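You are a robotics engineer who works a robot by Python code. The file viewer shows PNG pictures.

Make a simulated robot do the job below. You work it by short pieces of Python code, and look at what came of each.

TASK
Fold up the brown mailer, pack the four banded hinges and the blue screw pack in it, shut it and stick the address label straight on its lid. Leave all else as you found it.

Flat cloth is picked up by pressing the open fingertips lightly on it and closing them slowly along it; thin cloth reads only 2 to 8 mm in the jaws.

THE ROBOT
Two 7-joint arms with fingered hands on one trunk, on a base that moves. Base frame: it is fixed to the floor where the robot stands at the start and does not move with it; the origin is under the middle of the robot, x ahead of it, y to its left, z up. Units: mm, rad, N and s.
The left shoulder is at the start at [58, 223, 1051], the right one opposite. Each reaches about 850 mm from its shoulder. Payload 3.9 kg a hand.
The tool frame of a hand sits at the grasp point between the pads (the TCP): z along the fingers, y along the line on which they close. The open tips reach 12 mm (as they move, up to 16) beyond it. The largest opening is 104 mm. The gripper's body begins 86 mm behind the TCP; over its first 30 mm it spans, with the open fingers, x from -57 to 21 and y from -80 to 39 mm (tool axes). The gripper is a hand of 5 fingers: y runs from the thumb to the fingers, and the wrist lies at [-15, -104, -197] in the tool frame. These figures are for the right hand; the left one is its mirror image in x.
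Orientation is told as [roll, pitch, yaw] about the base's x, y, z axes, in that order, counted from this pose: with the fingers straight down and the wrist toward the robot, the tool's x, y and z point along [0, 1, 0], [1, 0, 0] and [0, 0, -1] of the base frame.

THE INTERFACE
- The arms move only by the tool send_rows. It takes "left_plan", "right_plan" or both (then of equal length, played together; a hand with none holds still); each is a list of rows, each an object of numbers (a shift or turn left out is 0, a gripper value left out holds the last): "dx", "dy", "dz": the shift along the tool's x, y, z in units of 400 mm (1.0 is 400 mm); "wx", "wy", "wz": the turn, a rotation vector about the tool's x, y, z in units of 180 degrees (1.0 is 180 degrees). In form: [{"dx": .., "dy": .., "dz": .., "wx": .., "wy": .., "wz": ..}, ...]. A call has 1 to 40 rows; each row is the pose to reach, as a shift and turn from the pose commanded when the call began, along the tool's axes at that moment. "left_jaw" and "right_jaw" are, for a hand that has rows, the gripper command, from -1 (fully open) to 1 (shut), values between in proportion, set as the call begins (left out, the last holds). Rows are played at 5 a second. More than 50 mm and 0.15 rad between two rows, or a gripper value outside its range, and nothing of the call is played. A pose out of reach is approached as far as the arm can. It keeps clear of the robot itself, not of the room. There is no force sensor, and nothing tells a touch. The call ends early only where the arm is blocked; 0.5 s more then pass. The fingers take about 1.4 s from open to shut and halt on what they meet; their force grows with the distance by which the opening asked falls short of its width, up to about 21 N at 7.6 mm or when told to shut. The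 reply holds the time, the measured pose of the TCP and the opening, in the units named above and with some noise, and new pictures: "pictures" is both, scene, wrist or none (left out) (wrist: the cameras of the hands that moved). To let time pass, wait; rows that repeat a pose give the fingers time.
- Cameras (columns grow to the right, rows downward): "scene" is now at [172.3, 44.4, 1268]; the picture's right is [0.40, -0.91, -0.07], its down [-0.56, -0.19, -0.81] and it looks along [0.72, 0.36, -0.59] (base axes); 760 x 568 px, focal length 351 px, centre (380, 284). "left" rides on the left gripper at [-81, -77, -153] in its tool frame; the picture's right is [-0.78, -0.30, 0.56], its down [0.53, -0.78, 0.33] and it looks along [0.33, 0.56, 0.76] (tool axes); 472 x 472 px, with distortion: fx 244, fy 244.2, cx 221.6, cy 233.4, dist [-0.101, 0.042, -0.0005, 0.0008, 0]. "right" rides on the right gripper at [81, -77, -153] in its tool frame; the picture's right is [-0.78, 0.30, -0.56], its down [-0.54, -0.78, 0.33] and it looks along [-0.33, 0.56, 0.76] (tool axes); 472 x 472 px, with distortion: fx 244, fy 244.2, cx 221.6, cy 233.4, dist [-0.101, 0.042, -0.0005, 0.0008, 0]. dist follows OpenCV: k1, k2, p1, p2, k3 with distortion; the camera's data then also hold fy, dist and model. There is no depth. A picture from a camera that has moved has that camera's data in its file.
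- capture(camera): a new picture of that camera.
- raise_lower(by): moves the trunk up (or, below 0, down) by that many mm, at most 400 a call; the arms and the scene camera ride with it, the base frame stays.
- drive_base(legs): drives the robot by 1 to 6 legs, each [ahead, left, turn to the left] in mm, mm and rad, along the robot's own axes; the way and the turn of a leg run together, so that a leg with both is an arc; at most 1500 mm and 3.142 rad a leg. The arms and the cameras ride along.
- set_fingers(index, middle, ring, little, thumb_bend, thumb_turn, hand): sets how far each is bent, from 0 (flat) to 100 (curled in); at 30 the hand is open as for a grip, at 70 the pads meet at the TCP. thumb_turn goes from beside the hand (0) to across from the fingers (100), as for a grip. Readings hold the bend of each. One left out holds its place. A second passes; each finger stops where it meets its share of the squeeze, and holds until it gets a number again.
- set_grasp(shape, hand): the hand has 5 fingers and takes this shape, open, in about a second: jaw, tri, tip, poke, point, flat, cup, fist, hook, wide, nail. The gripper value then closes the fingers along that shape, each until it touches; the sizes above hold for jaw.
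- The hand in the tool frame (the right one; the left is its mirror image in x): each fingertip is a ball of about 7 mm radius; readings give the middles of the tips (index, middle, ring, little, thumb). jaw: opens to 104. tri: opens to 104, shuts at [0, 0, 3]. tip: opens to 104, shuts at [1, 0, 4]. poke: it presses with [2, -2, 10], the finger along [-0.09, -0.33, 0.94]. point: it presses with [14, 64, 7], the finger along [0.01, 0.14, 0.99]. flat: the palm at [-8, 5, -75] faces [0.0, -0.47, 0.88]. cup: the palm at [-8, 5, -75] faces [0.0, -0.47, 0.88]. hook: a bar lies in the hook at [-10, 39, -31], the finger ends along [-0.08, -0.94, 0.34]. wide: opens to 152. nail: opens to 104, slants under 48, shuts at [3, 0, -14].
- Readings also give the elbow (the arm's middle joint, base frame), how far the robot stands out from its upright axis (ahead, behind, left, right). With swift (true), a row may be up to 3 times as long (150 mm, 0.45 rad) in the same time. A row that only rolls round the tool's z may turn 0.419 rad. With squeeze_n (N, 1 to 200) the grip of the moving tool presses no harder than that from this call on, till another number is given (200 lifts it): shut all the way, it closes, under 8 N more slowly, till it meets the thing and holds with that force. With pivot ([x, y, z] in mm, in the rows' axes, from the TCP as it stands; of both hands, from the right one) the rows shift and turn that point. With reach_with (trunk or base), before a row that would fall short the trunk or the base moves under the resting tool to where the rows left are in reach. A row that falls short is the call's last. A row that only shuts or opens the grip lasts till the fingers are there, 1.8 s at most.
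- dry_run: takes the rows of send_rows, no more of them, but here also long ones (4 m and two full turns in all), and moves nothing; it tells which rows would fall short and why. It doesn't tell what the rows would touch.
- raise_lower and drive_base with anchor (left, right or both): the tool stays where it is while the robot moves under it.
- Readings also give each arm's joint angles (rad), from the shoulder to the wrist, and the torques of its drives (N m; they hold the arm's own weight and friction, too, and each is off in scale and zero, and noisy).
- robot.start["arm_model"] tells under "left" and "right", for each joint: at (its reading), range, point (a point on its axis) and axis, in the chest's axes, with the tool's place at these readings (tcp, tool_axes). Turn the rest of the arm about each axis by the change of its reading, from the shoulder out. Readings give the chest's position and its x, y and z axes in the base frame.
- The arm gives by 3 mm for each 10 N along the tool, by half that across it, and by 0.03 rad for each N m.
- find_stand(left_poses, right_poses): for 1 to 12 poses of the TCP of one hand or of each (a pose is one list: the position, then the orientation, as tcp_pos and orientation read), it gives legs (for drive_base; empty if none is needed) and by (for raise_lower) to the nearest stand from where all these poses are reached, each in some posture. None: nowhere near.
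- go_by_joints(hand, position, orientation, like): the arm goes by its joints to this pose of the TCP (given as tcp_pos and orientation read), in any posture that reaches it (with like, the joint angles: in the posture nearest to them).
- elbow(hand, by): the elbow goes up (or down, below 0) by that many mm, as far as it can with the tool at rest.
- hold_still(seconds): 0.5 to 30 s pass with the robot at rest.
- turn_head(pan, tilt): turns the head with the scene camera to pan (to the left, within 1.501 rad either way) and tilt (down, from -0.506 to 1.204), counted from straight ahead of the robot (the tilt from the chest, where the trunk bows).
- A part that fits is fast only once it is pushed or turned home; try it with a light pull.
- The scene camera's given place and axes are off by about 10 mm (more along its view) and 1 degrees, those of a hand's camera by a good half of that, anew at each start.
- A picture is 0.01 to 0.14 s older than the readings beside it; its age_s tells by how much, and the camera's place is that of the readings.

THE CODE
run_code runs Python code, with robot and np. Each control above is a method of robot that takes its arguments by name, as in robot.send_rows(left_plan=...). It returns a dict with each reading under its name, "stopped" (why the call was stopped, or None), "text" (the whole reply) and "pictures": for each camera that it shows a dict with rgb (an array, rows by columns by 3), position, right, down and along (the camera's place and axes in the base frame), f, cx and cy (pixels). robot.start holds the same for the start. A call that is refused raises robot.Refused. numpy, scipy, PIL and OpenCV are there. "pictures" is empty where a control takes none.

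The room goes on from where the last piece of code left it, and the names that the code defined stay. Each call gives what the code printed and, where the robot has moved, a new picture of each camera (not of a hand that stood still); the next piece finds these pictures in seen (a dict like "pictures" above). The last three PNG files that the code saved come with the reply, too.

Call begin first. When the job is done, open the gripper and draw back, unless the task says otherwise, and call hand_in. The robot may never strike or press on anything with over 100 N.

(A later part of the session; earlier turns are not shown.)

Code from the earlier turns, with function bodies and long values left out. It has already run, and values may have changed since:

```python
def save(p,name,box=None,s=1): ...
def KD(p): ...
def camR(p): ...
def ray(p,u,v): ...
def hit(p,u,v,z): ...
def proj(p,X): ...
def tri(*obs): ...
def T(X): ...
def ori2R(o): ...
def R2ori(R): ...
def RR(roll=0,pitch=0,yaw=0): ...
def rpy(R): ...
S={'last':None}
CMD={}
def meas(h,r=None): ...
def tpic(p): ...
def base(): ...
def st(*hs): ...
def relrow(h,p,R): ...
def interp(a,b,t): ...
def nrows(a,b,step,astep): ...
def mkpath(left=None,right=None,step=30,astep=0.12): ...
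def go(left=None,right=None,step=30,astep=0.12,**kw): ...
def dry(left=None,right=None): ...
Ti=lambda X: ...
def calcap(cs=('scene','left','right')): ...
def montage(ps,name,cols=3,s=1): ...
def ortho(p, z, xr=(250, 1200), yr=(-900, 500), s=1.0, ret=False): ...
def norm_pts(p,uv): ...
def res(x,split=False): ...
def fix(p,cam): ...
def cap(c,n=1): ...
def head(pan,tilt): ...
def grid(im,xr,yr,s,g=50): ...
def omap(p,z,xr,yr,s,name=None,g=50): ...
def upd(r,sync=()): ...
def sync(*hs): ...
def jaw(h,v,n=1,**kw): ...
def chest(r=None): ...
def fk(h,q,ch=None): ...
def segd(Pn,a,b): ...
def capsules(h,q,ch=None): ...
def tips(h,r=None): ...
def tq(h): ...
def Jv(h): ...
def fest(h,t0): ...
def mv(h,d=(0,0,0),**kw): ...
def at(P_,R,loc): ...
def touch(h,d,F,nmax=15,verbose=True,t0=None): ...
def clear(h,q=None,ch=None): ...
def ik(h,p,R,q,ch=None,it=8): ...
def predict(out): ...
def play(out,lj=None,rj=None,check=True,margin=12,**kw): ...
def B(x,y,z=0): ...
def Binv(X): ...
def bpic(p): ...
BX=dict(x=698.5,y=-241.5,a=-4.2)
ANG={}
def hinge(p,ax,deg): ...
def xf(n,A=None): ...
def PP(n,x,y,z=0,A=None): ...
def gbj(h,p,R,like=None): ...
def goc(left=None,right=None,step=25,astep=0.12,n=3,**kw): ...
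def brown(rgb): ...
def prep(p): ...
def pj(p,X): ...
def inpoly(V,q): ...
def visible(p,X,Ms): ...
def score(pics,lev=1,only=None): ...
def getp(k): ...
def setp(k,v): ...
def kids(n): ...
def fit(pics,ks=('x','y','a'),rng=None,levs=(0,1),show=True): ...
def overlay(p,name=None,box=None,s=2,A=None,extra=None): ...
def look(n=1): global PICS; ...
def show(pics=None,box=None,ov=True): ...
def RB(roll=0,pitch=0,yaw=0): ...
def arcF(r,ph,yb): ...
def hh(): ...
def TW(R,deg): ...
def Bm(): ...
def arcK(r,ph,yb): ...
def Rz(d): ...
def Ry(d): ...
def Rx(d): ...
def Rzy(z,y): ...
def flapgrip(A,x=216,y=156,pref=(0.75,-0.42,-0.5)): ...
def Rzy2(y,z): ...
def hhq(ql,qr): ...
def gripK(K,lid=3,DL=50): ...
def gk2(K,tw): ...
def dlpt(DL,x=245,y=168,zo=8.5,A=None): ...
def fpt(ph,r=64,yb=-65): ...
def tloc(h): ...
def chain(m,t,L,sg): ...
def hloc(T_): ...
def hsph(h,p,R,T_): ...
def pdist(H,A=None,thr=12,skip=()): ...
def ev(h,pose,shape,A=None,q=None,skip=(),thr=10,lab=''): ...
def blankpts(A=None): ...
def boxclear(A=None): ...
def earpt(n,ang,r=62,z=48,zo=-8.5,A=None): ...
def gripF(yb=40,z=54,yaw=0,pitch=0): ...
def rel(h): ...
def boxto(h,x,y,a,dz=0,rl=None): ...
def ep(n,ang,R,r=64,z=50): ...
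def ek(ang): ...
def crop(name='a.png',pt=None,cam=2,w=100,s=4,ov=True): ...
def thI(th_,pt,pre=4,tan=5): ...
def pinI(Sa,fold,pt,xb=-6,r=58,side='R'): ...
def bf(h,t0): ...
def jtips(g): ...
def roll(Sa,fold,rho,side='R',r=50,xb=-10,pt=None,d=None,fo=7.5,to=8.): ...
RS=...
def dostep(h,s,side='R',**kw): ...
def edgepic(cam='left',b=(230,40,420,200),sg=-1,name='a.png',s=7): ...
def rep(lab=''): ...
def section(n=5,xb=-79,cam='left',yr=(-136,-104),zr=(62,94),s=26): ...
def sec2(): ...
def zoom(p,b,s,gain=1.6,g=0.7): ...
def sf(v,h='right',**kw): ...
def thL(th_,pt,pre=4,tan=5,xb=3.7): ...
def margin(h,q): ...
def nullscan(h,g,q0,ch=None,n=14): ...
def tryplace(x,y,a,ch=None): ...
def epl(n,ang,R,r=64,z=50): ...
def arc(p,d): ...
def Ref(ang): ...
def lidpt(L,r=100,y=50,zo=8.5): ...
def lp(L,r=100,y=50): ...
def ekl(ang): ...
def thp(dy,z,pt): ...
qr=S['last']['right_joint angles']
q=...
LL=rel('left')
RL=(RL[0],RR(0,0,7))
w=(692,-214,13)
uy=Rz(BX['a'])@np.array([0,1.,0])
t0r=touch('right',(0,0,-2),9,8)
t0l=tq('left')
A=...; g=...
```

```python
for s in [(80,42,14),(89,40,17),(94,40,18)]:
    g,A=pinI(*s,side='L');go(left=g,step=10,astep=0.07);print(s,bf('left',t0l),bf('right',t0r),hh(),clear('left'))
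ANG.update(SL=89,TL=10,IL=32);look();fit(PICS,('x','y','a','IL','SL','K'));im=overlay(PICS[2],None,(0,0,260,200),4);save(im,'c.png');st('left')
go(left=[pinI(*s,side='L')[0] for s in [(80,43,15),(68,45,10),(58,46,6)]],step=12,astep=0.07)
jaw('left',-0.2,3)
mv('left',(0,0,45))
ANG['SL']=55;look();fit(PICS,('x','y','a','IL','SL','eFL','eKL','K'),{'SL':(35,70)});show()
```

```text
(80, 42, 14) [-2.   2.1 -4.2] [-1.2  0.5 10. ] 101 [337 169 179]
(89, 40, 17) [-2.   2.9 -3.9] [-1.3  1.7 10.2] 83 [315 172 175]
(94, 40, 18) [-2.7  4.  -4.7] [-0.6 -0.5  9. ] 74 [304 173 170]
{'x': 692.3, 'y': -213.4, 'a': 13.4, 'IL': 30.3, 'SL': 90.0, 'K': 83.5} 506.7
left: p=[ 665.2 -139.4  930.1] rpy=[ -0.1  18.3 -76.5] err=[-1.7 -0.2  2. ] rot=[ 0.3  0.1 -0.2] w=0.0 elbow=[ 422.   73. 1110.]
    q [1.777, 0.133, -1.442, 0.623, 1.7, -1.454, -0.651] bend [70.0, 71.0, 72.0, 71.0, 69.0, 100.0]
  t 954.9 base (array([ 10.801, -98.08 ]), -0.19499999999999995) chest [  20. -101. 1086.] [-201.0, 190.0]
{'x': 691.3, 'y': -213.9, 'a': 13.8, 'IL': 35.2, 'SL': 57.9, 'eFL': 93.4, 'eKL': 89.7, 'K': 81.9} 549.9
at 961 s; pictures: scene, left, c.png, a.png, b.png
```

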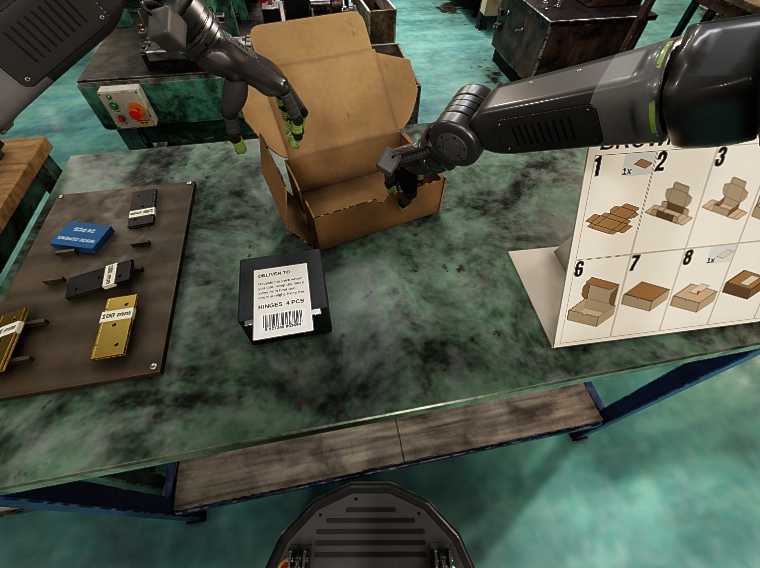

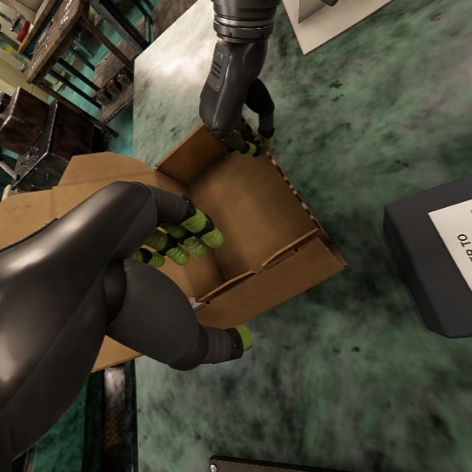

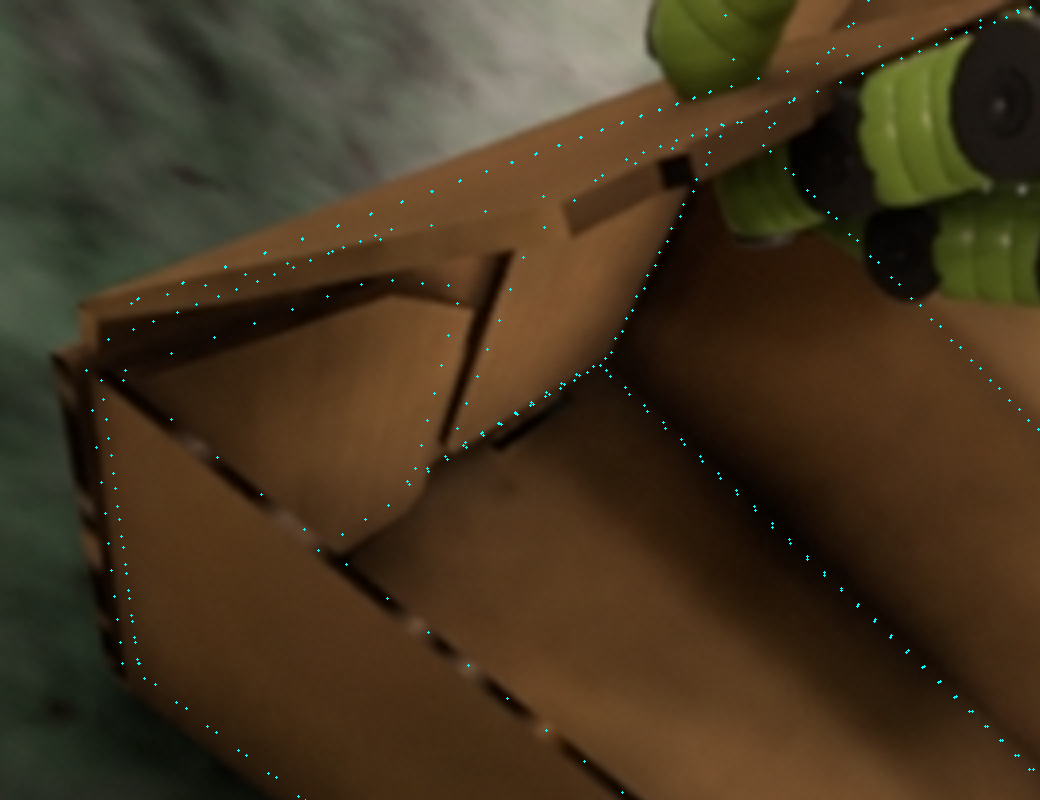

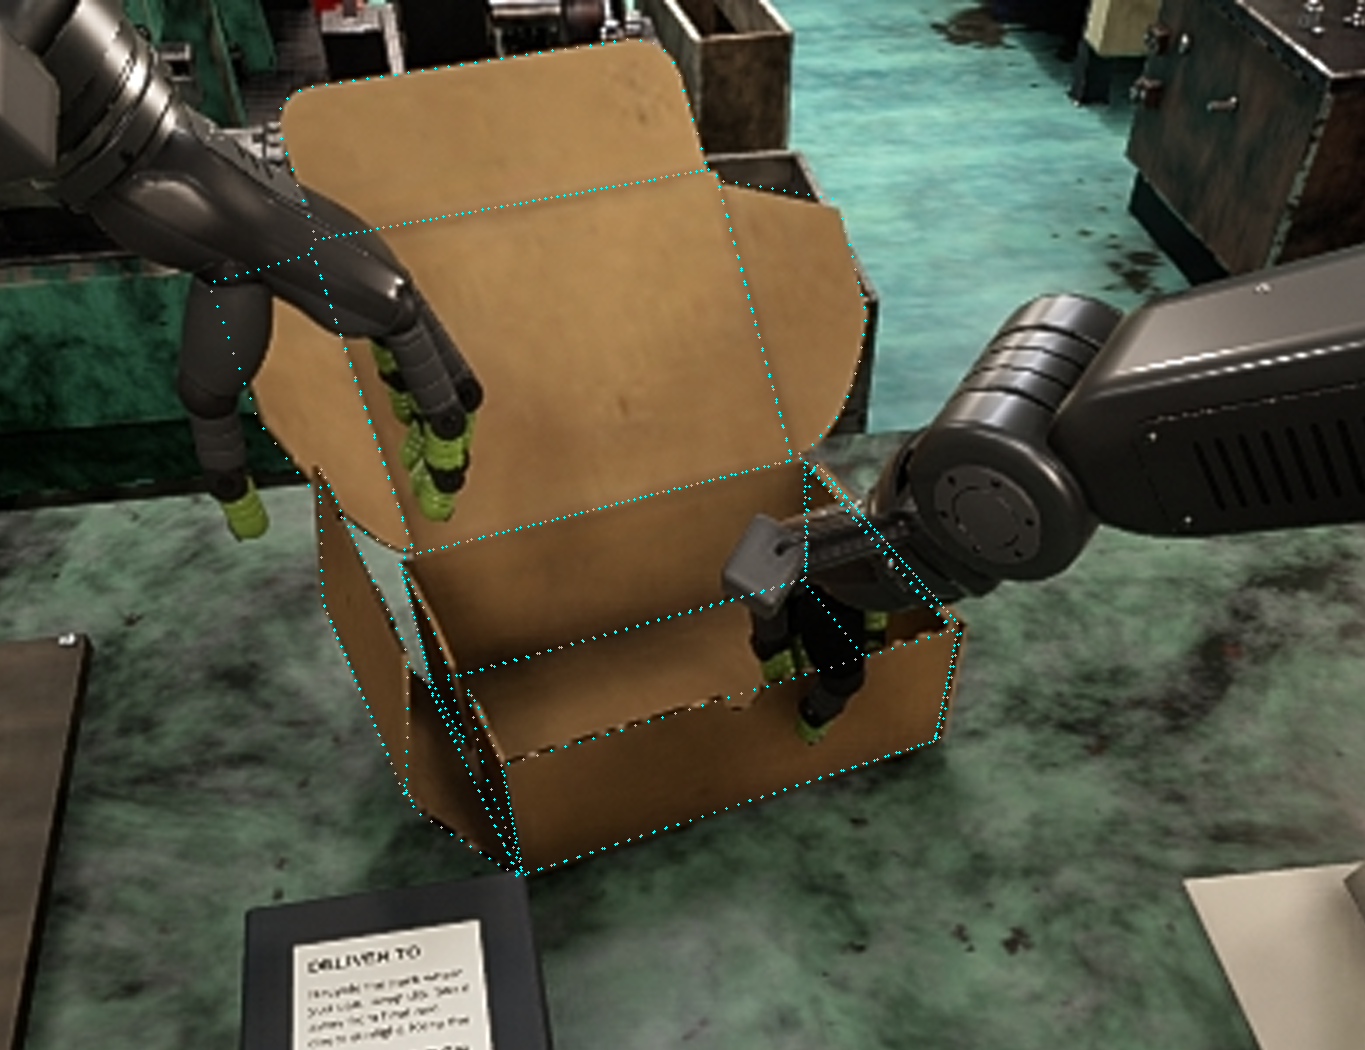

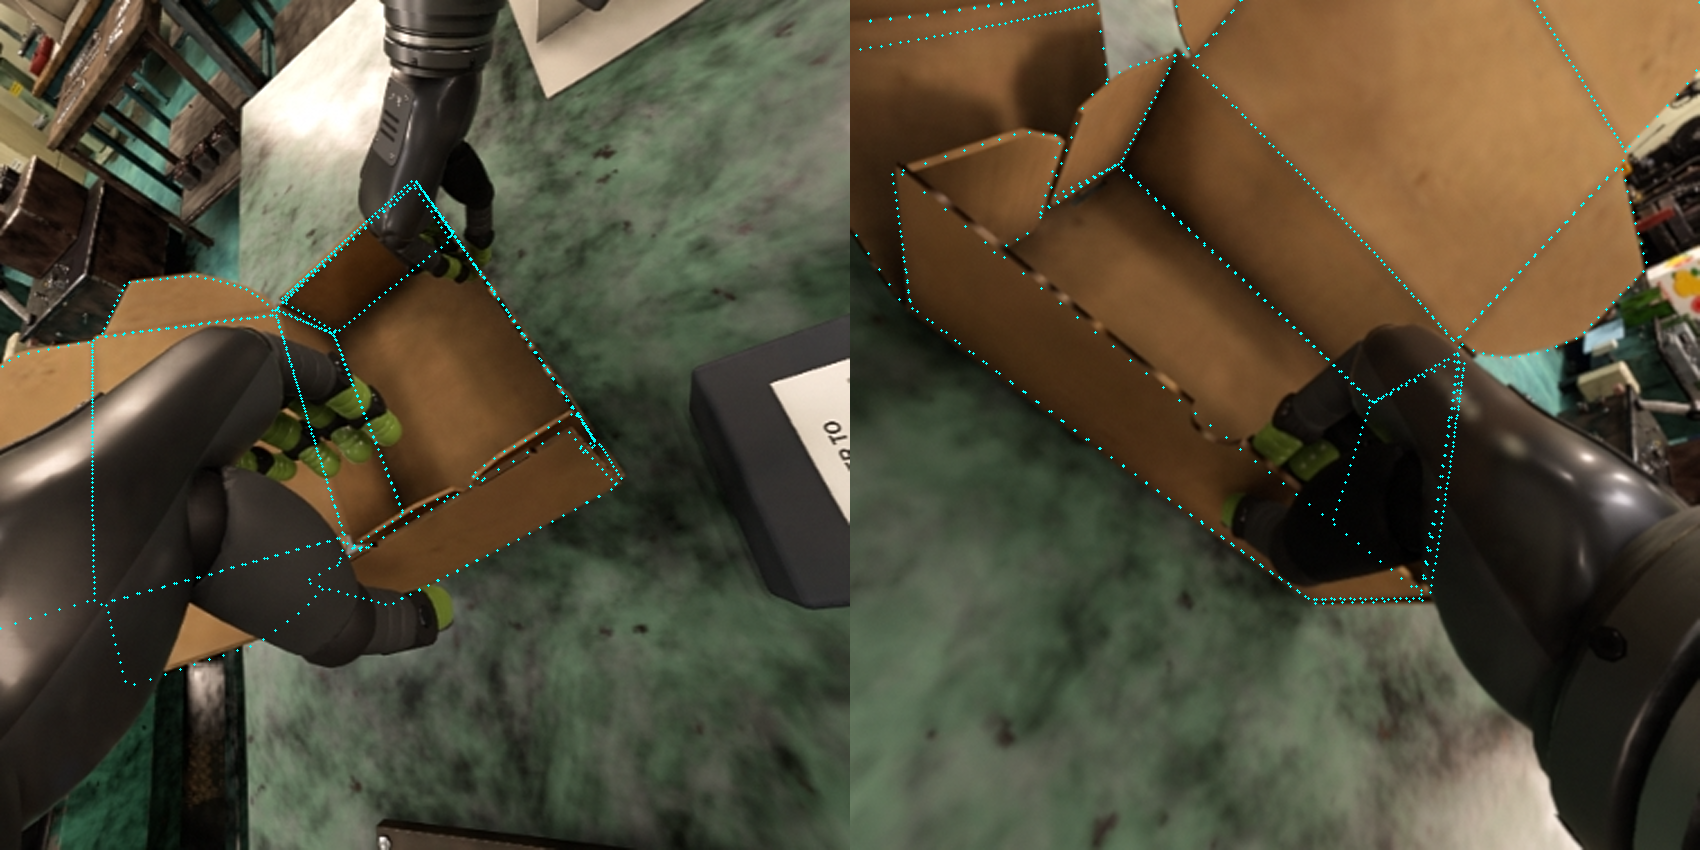

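```python
RSL=[(46,46,0,dict(pt=-42,d=72)),(58,48,0,dict(pt=-42,d=72)),(73,53,0,dict(pt=-42,d=72)),(89,62,66,dict(pt=-42,d=70))]+RS[4:9]+[(89,150,40,{}),(89,161,36,dict(r=49)),(89,171,36,dict(r=47))]
g,gv,A,pt,d=roll(*RSL[0][:3],side='L',**RSL[0][3])
path=[(CMD['left'][0]+uy*70+np.array([0,0,10]),RB(0,-10,-90)),(g[0]+uy*15+np.array([0,0,30]),RB(0,-35,-90)),g]
q=None
for w in mkpath(left=path,step=40,astep=.2)['left']: q=ev('left',w,jtips(gv),q=q)
for s in RSL:
    g_,gv_,A,pt,d=roll(*s[:3],side='L',**s[3]);q=ev('left',g_,jtips(gv_),A,q,lab='%s pt%.0f d%.0f g%.2f'%(s[:2],pt,d,gv_),skip=(10,11,12,14),thr=5)
```

```text
left [643. -31. 981.] e0.000 [ 1.7  0.7 -1.3  1.2  1.9 -1.3 -0.6] [422 188 181] {}
 left [635.   4. 986.] e0.000 [ 1.6  0.9 -1.2  1.3  2.  -1.2 -0.7] [460 185 166] {}
 left [632.   6. 964.] e0.000 [ 1.5  0.9 -1.1  1.4  2.1 -1.1 -0.8] [471 164 143] {}
 left [629.   7. 942.] e0.000 [ 1.4  1.  -1.1  1.4  2.2 -1.  -1. ] [483 143 119] {}
 left [626.   9. 920.] e0.001 [ 1.2  1.  -1.   1.4  2.4 -0.9 -1.2] [496 123  89] {}
 left [630.  -5. 890.] e0.000 [ 1.1  0.9 -0.9  1.4  2.5 -0.9 -1.4] [496 100  50] {}
(46, 46) pt-42 d72 g-0.10 left [630.  -5. 890.] e0.000 [ 1.1  0.9 -0.9  1.4  2.5 -0.9 -1.4] [496 100  50] {'IL': (-2, 1)}
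(58, 48) pt-42 d72 g-0.10 left [636. -31. 901.] e0.000 [ 1.1  0.9 -0.9  1.4  2.4 -0.8 -1.3] [473 103  55] {'IL': (0, 1)}
(73, 53) pt-42 d72 g-0.10 left [645. -67. 904.] e0.000 [ 1.2  0.8 -1.   1.3  2.4 -0.8 -1.3] [442  80  55] {'IL': (2, 1)}
(89, 62) pt-42 d70 g-0.06 left [ 655. -107.  894.] e0.000 [ 1.2  0.7 -1.   1.3  2.4 -0.7 -1.3] [412  52  47] {'IL': (4, 1)}
(89, 72) pt-38 d70 g-0.06 left [ 656. -111.  888.] e0.000 [ 1.2  0.7 -1.1  1.3  2.3 -0.7 -1.2] [407  54  56] {'IL': (4, 1)}
(89, 90) pt-27 d68 g-0.02 left [ 657. -114.  879.] e0.001 [ 1.4  0.7 -1.3  1.3  2.2 -0.8 -1. ] [394  73  91] {'SL': (4, 4), 'IL': (4, 1)}
(89, 108) pt-18 d65 g0.04 left [ 657. -116.  869.] e0.000 [ 1.5  0.6 -1.4  1.2  2.  -0.8 -0.8] [385  84 109] {'SL': (3, 4), 'IL': (5, 1)}
(89, 124) pt-11 d59 g0.15 left [ 657. -114.  859.] e0.000 [ 1.5  0.6 -1.4  1.2  2.  -0.9 -0.8] [381  88 101] {'SL': (3, 4), 'IL': (5, 1)}
(89, 138) pt-7 d52 g0.28 left [ 656. -112.  850.] e0.000 [ 1.6  0.6 -1.5  1.2  1.9 -0.9 -0.7] [381  87  94] {'SL': (2, 4), 'IL': (5, 1)}
(89, 150) pt-3 d45 g0.42 left [ 655. -109.  844.] e0.000 [ 1.6  0.5 -1.5  1.1  1.9 -1.  -0.7] [380  88  88] {'SL': (2, 4), 'IL': (5, 1)}
(89, 161) pt-2 d37 g0.58 left [ 654. -105.  839.] e0.000 [ 1.6  0.5 -1.5  1.1  1.9 -1.  -0.7] [383  85  84] {'SL': (2, 4), 'IL': (5, 0)}
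(89, 171) pt2 d29 g0.74 left [ 653. -101.  838.] e0.000 [ 1.6  0.5 -1.6  1.1  1.9 -1.  -0.7] [382  89  83] {'SL': (1, 4), 'IL': (5, 0)}
at 961 s; pictures: none, as the robot has not moved
```

```python
g,gv,A,pt,d=roll(*RSL[0][:3],side='L',**RSL[0][3])
goc(left=path,lj=gv,n=4,squeeze_n=200,step=22)
print(tloc('left').round(1),jtips(gv).round(1))
t0l=tq('left');S['gvleft']=gv
for s in RSL[1:6]: dostep('left',s,'L')
look();fit(PICS,('x','y','a','IL','SL','K'));show()
```

```text
[[  6.2  35.3   4.2]
 [-11.3  35.7   4.2]
 [-27.6  38.2   0.2]
 [-43.   37.6 -12.6]
 [ -0.7 -36.1   3.1]] [[  6.   35.5   3.5]
 [-11.   35.5   4. ]
 [-27.5  36.5   0. ]
 [-42.5  35.8 -15.8]
 [  0.  -36.5   2.5]]
(58, 48) R [-0.3 -1.1  8.5] L [-0.4  1.   0.6] w 57.3 204 [468 101  53] [ -1. 158. 123.] [-11. 211.  76.]
(73, 53) R [-0.4 -0.9  8.9] L [-0.2  2.6  0.4] w 56.4 179 [440  80  56] [  0. 122. 127.] [ -9. 176.  79.]
(89, 62) R [ 0.4 -2.   9.1] L [-0.3  2.6  0.9] w 57.4 152 [409  54  47] [  0.  81. 119.] [-10. 135.  70.]
(89, 72) R [-0.  -2.7  8.7] L [-1.   5.3  2.2] w 57.9 149 [405  56  55] [  1.  76. 111.] [-10. 134.  65.]
(89, 90) R [-0.2  0.2  8. ] L [-2.6  7.6  4.2] w 49.4 131 [391  76  92] [ 1. 74. 94.] [-10. 132.  65.]
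{'x': 690.8, 'y': -215.8, 'a': 14.1, 'IL': 58.4, 'SL': 89.0, 'K': 82.5} 510.3
at 973 s; pictures: scene, left, a.png, b.png
```

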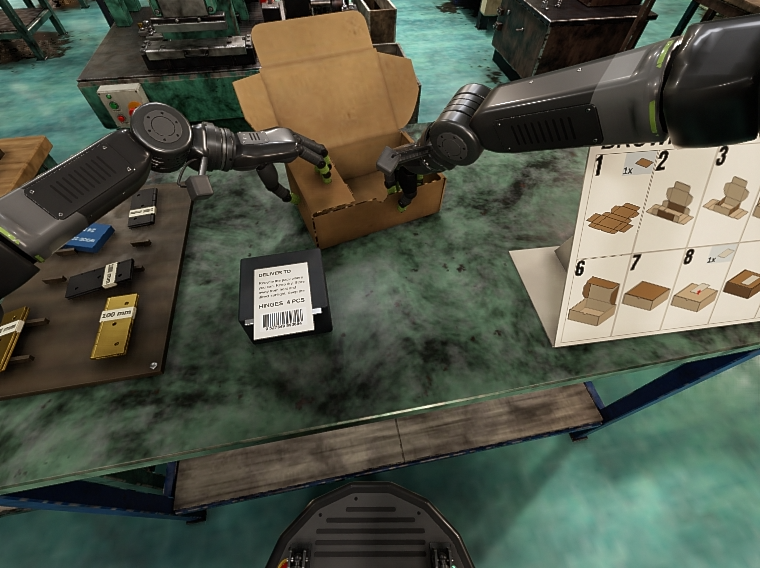

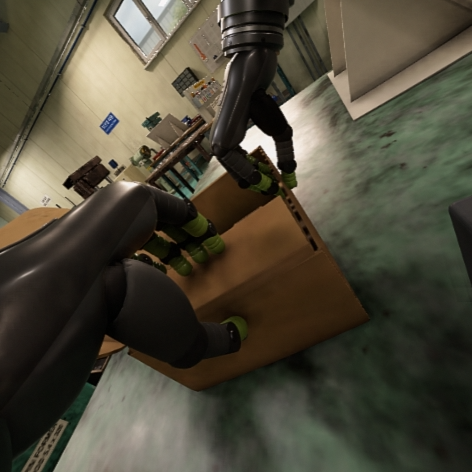

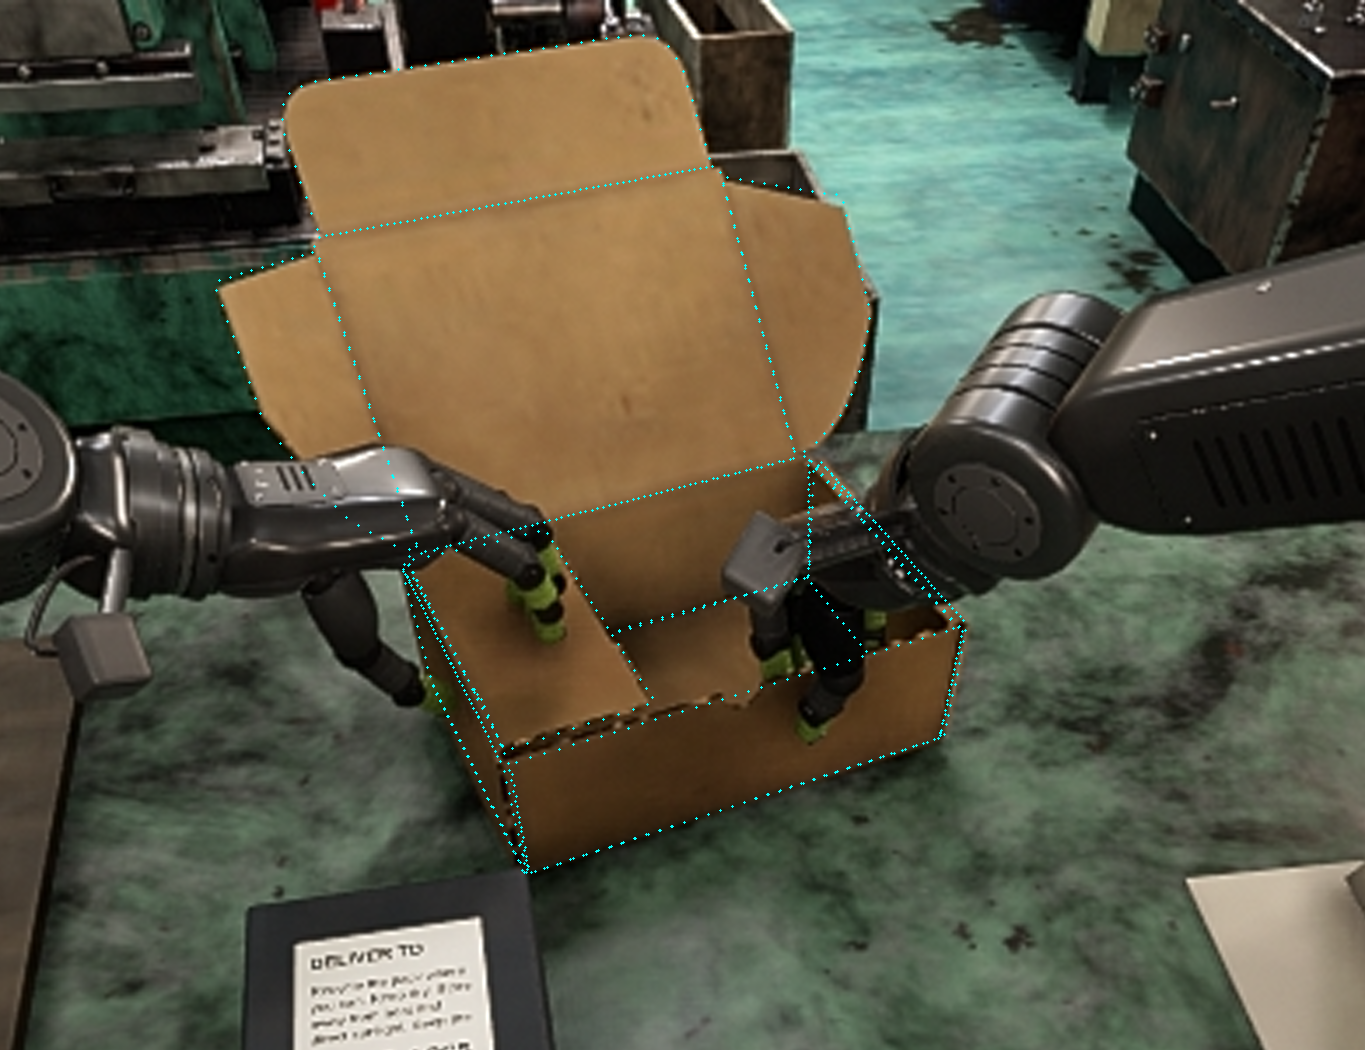

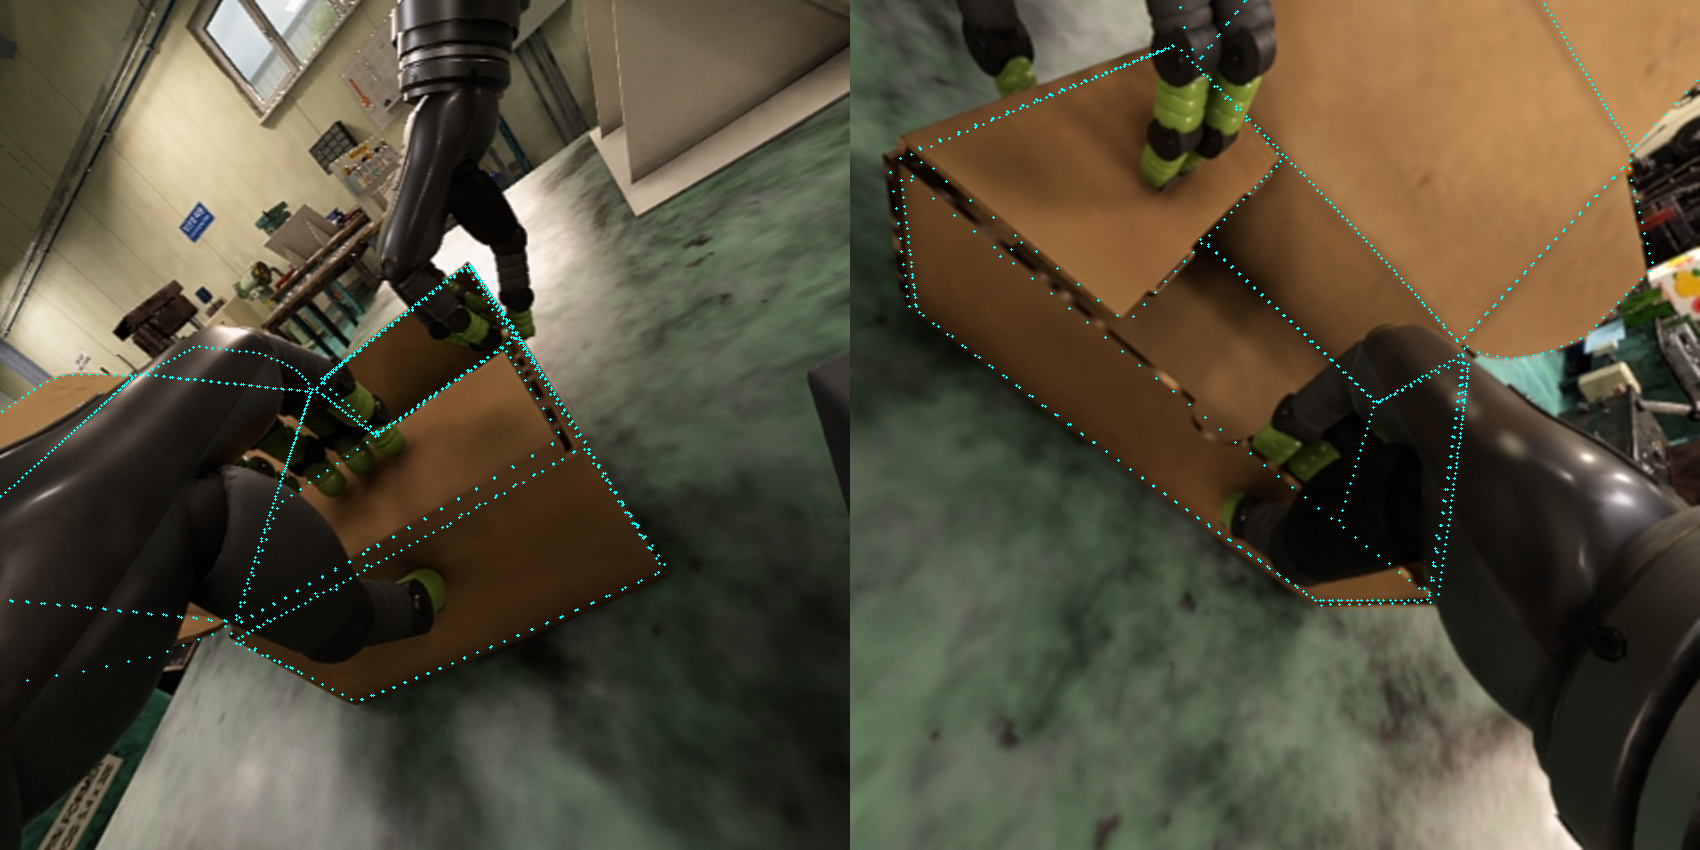

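```python
for s in RSL[6:10]: dostep('left',s,'L')
look();fit(PICS,('x','y','a','IL','SL','K'));show(ov=False)
```

```text
(89, 108) R [0.1 1.4 7. ] L [-1.7  4.6  3.7] w 51.0 116 [380  87 113] [ 1. 71. 78.] [ -9. 135.  59.]
(89, 124) R [0.9 0.9 6.4] L [-2.2  7.1  5. ] w 45.2 109 [376  91 105] [ 1. 74. 64.] [-10. 133.  53.]
(89, 138) R [-0.4 -1.1  7.5] L [-2.8  6.9  5.5] w 36.1 108 [376  91  98] [ 2. 84. 56.] [ -8. 130.  51.]
(89, 150) R [-2.  -4.4  8.1] L [-1.9  7.1  3.7] w 28.3 107 [376  90  91] [ 4. 93. 45.] [ -7. 130.  44.]
{'x': 691.7, 'y': -218.6, 'a': 12.3, 'IL': 89.6, 'SL': 91.2, 'K': 81.7} 483.9
at 979 s; pictures: scene, right, left, a.png, b.png
```

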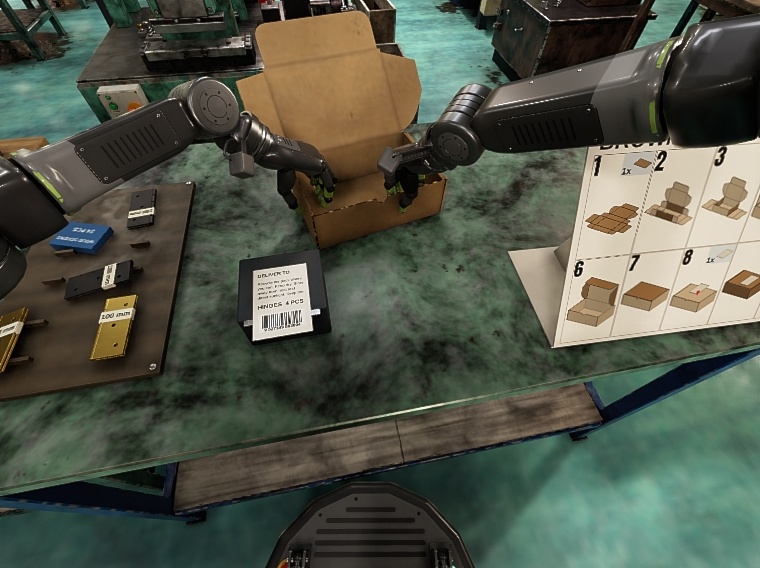

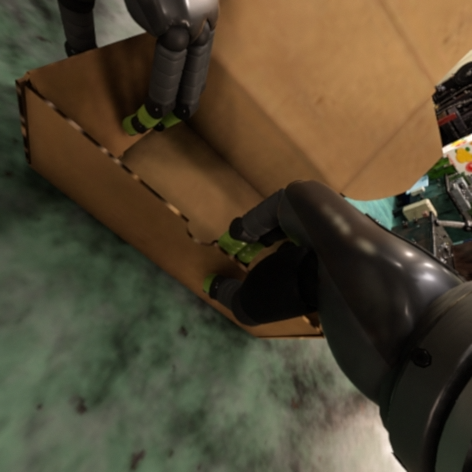

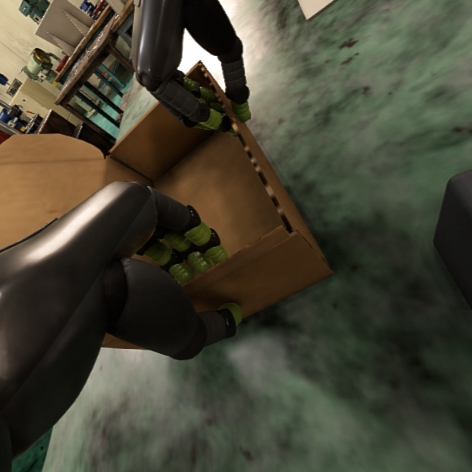

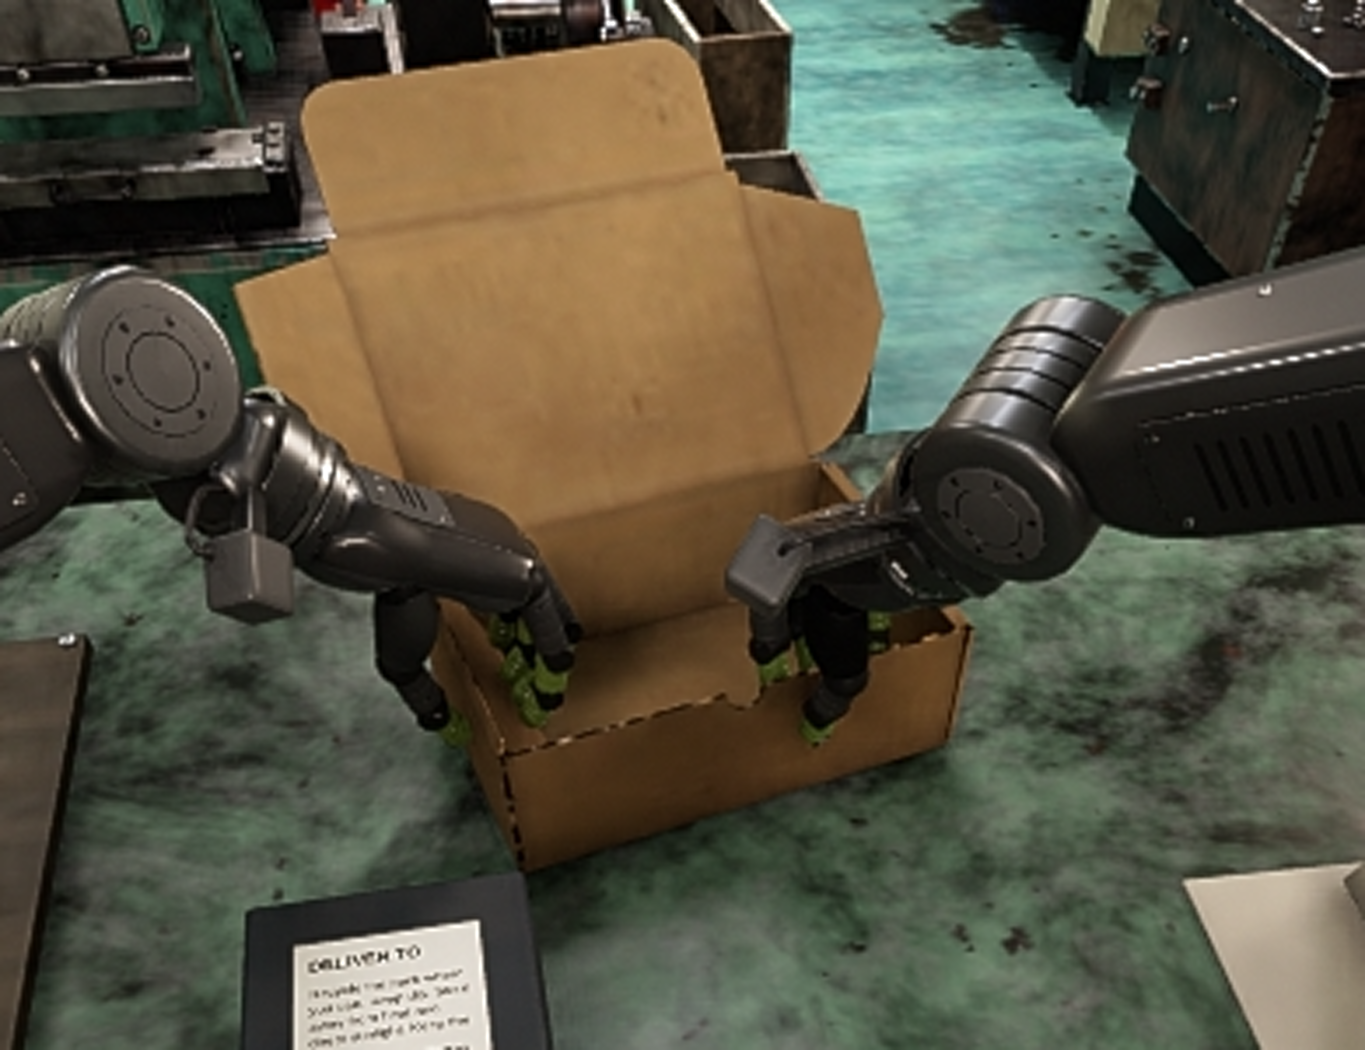

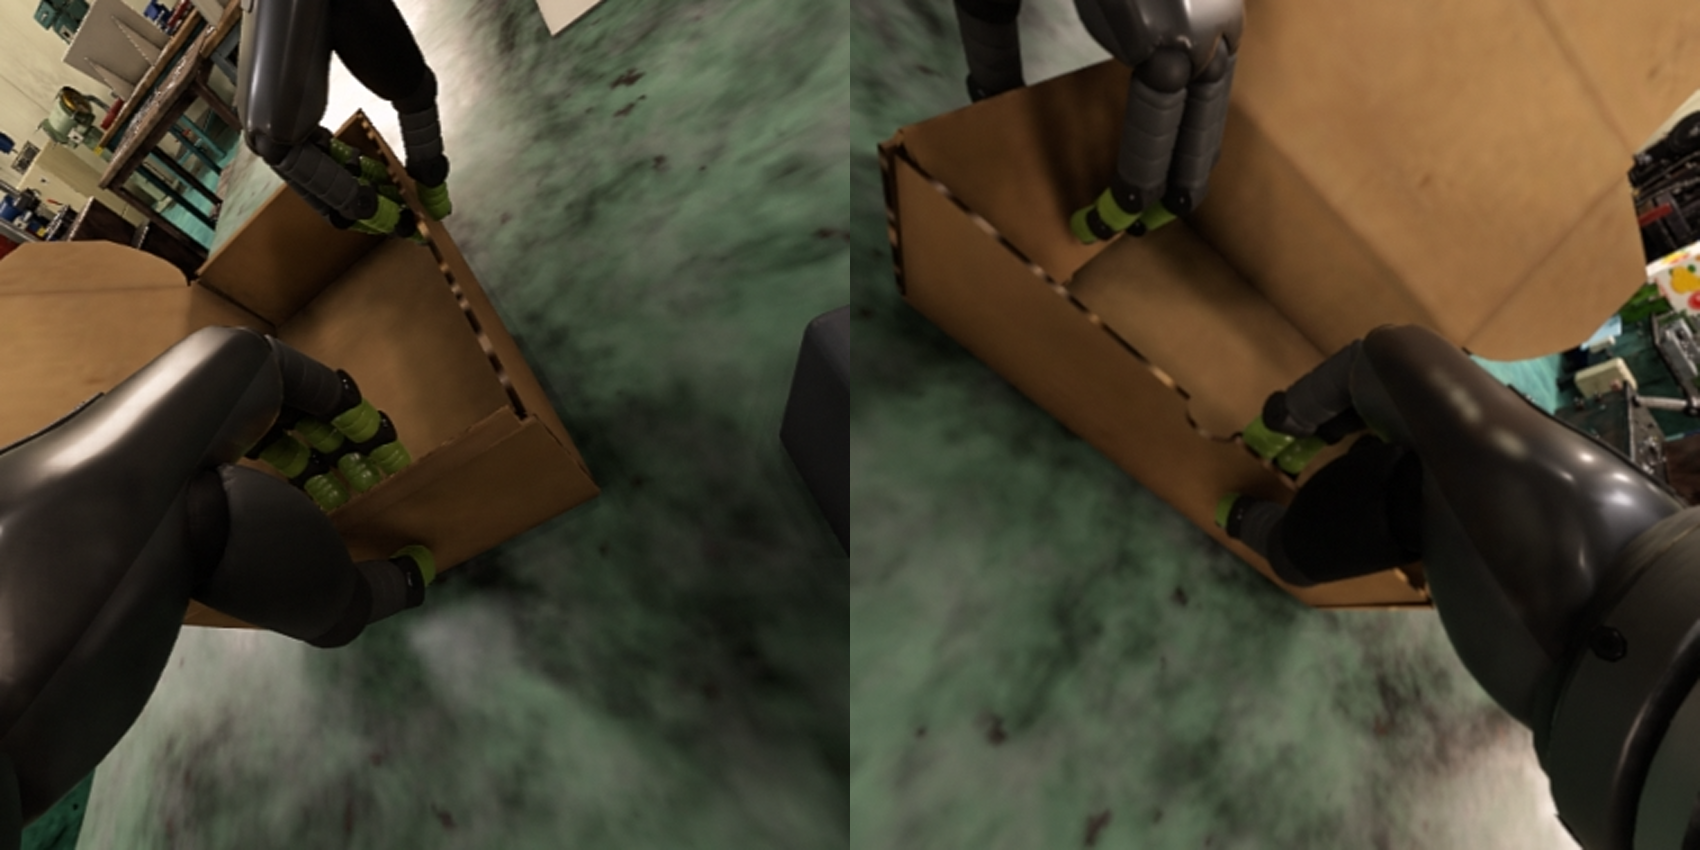

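```python
def secL(): return section(3,cam='right',yr=(110,140),zr=(64,94),s=16)
def repL(lab=''):
    T_=np.array([Binv(t) for t in tips('left')]);print(lab,'w',S['last']['left_width'],T_[:,1].round(1),T_[:,2].round(),S['last']['left_bend'],bf('left',t0l),bf('right',t0r))
ims=[secL()]
for s in RSL[10:]: dostep('left',s,'L')
ims.append(secL())
g=(B(-10,122,36),RB(0,0,-90))
go(left=g,lj=1,step=4,astep=0.04);jaw('left',1,3);repL('shut');ims.append(secL())
upd(robot.set_fingers(index=78,middle=78,ring=78,little=78,thumb_bend=76,hand='left'),());repL('78');ims.append(secL())
montage(ims,'c.png',4);edgepic('right',(30,40,220,200),1)
look();ANG.update(SL=90,TL=65,IL=115);fit(PICS,('x','y','a','K','F'))
```

```text
(89, 161) R [-0.7 -2.7  7.2] L [-2.4  7.5  1.3] w 25.4 107 [380  88  85] [ 0. 98. 41.] [-10. 130.  41.]
(89, 171) R [-0.4 -2.6  7.6] L [-2.   3.4  1.6] w 19.6 103 [377  93  86] [  2. 103.  37.] [ -9. 131.  41.]
shut w 18.6 [105.2 104.9 105.2 105.1 129.5] [36. 36. 40. 51. 37.] [67.0, 66.0, 66.0, 66.0, 63.0, 100.0] [-0.6  2.2  5. ] [-0.8 -5.2  8.3]
78 w 11.6 [109.3 110.1 110.7 114.3 135.7] [37. 38. 39. 52. 31.] [71.0, 71.0, 71.0, 73.0, 70.0, 100.0] [-3.1 -1.7  2. ] [1.3 1.1 6.2]
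{'x': 691.6, 'y': -214.1, 'a': 11.8, 'K': 81.8, 'F': 90.3} 477.9
at 984 s; pictures: scene, right, left, c.png, a.png
```

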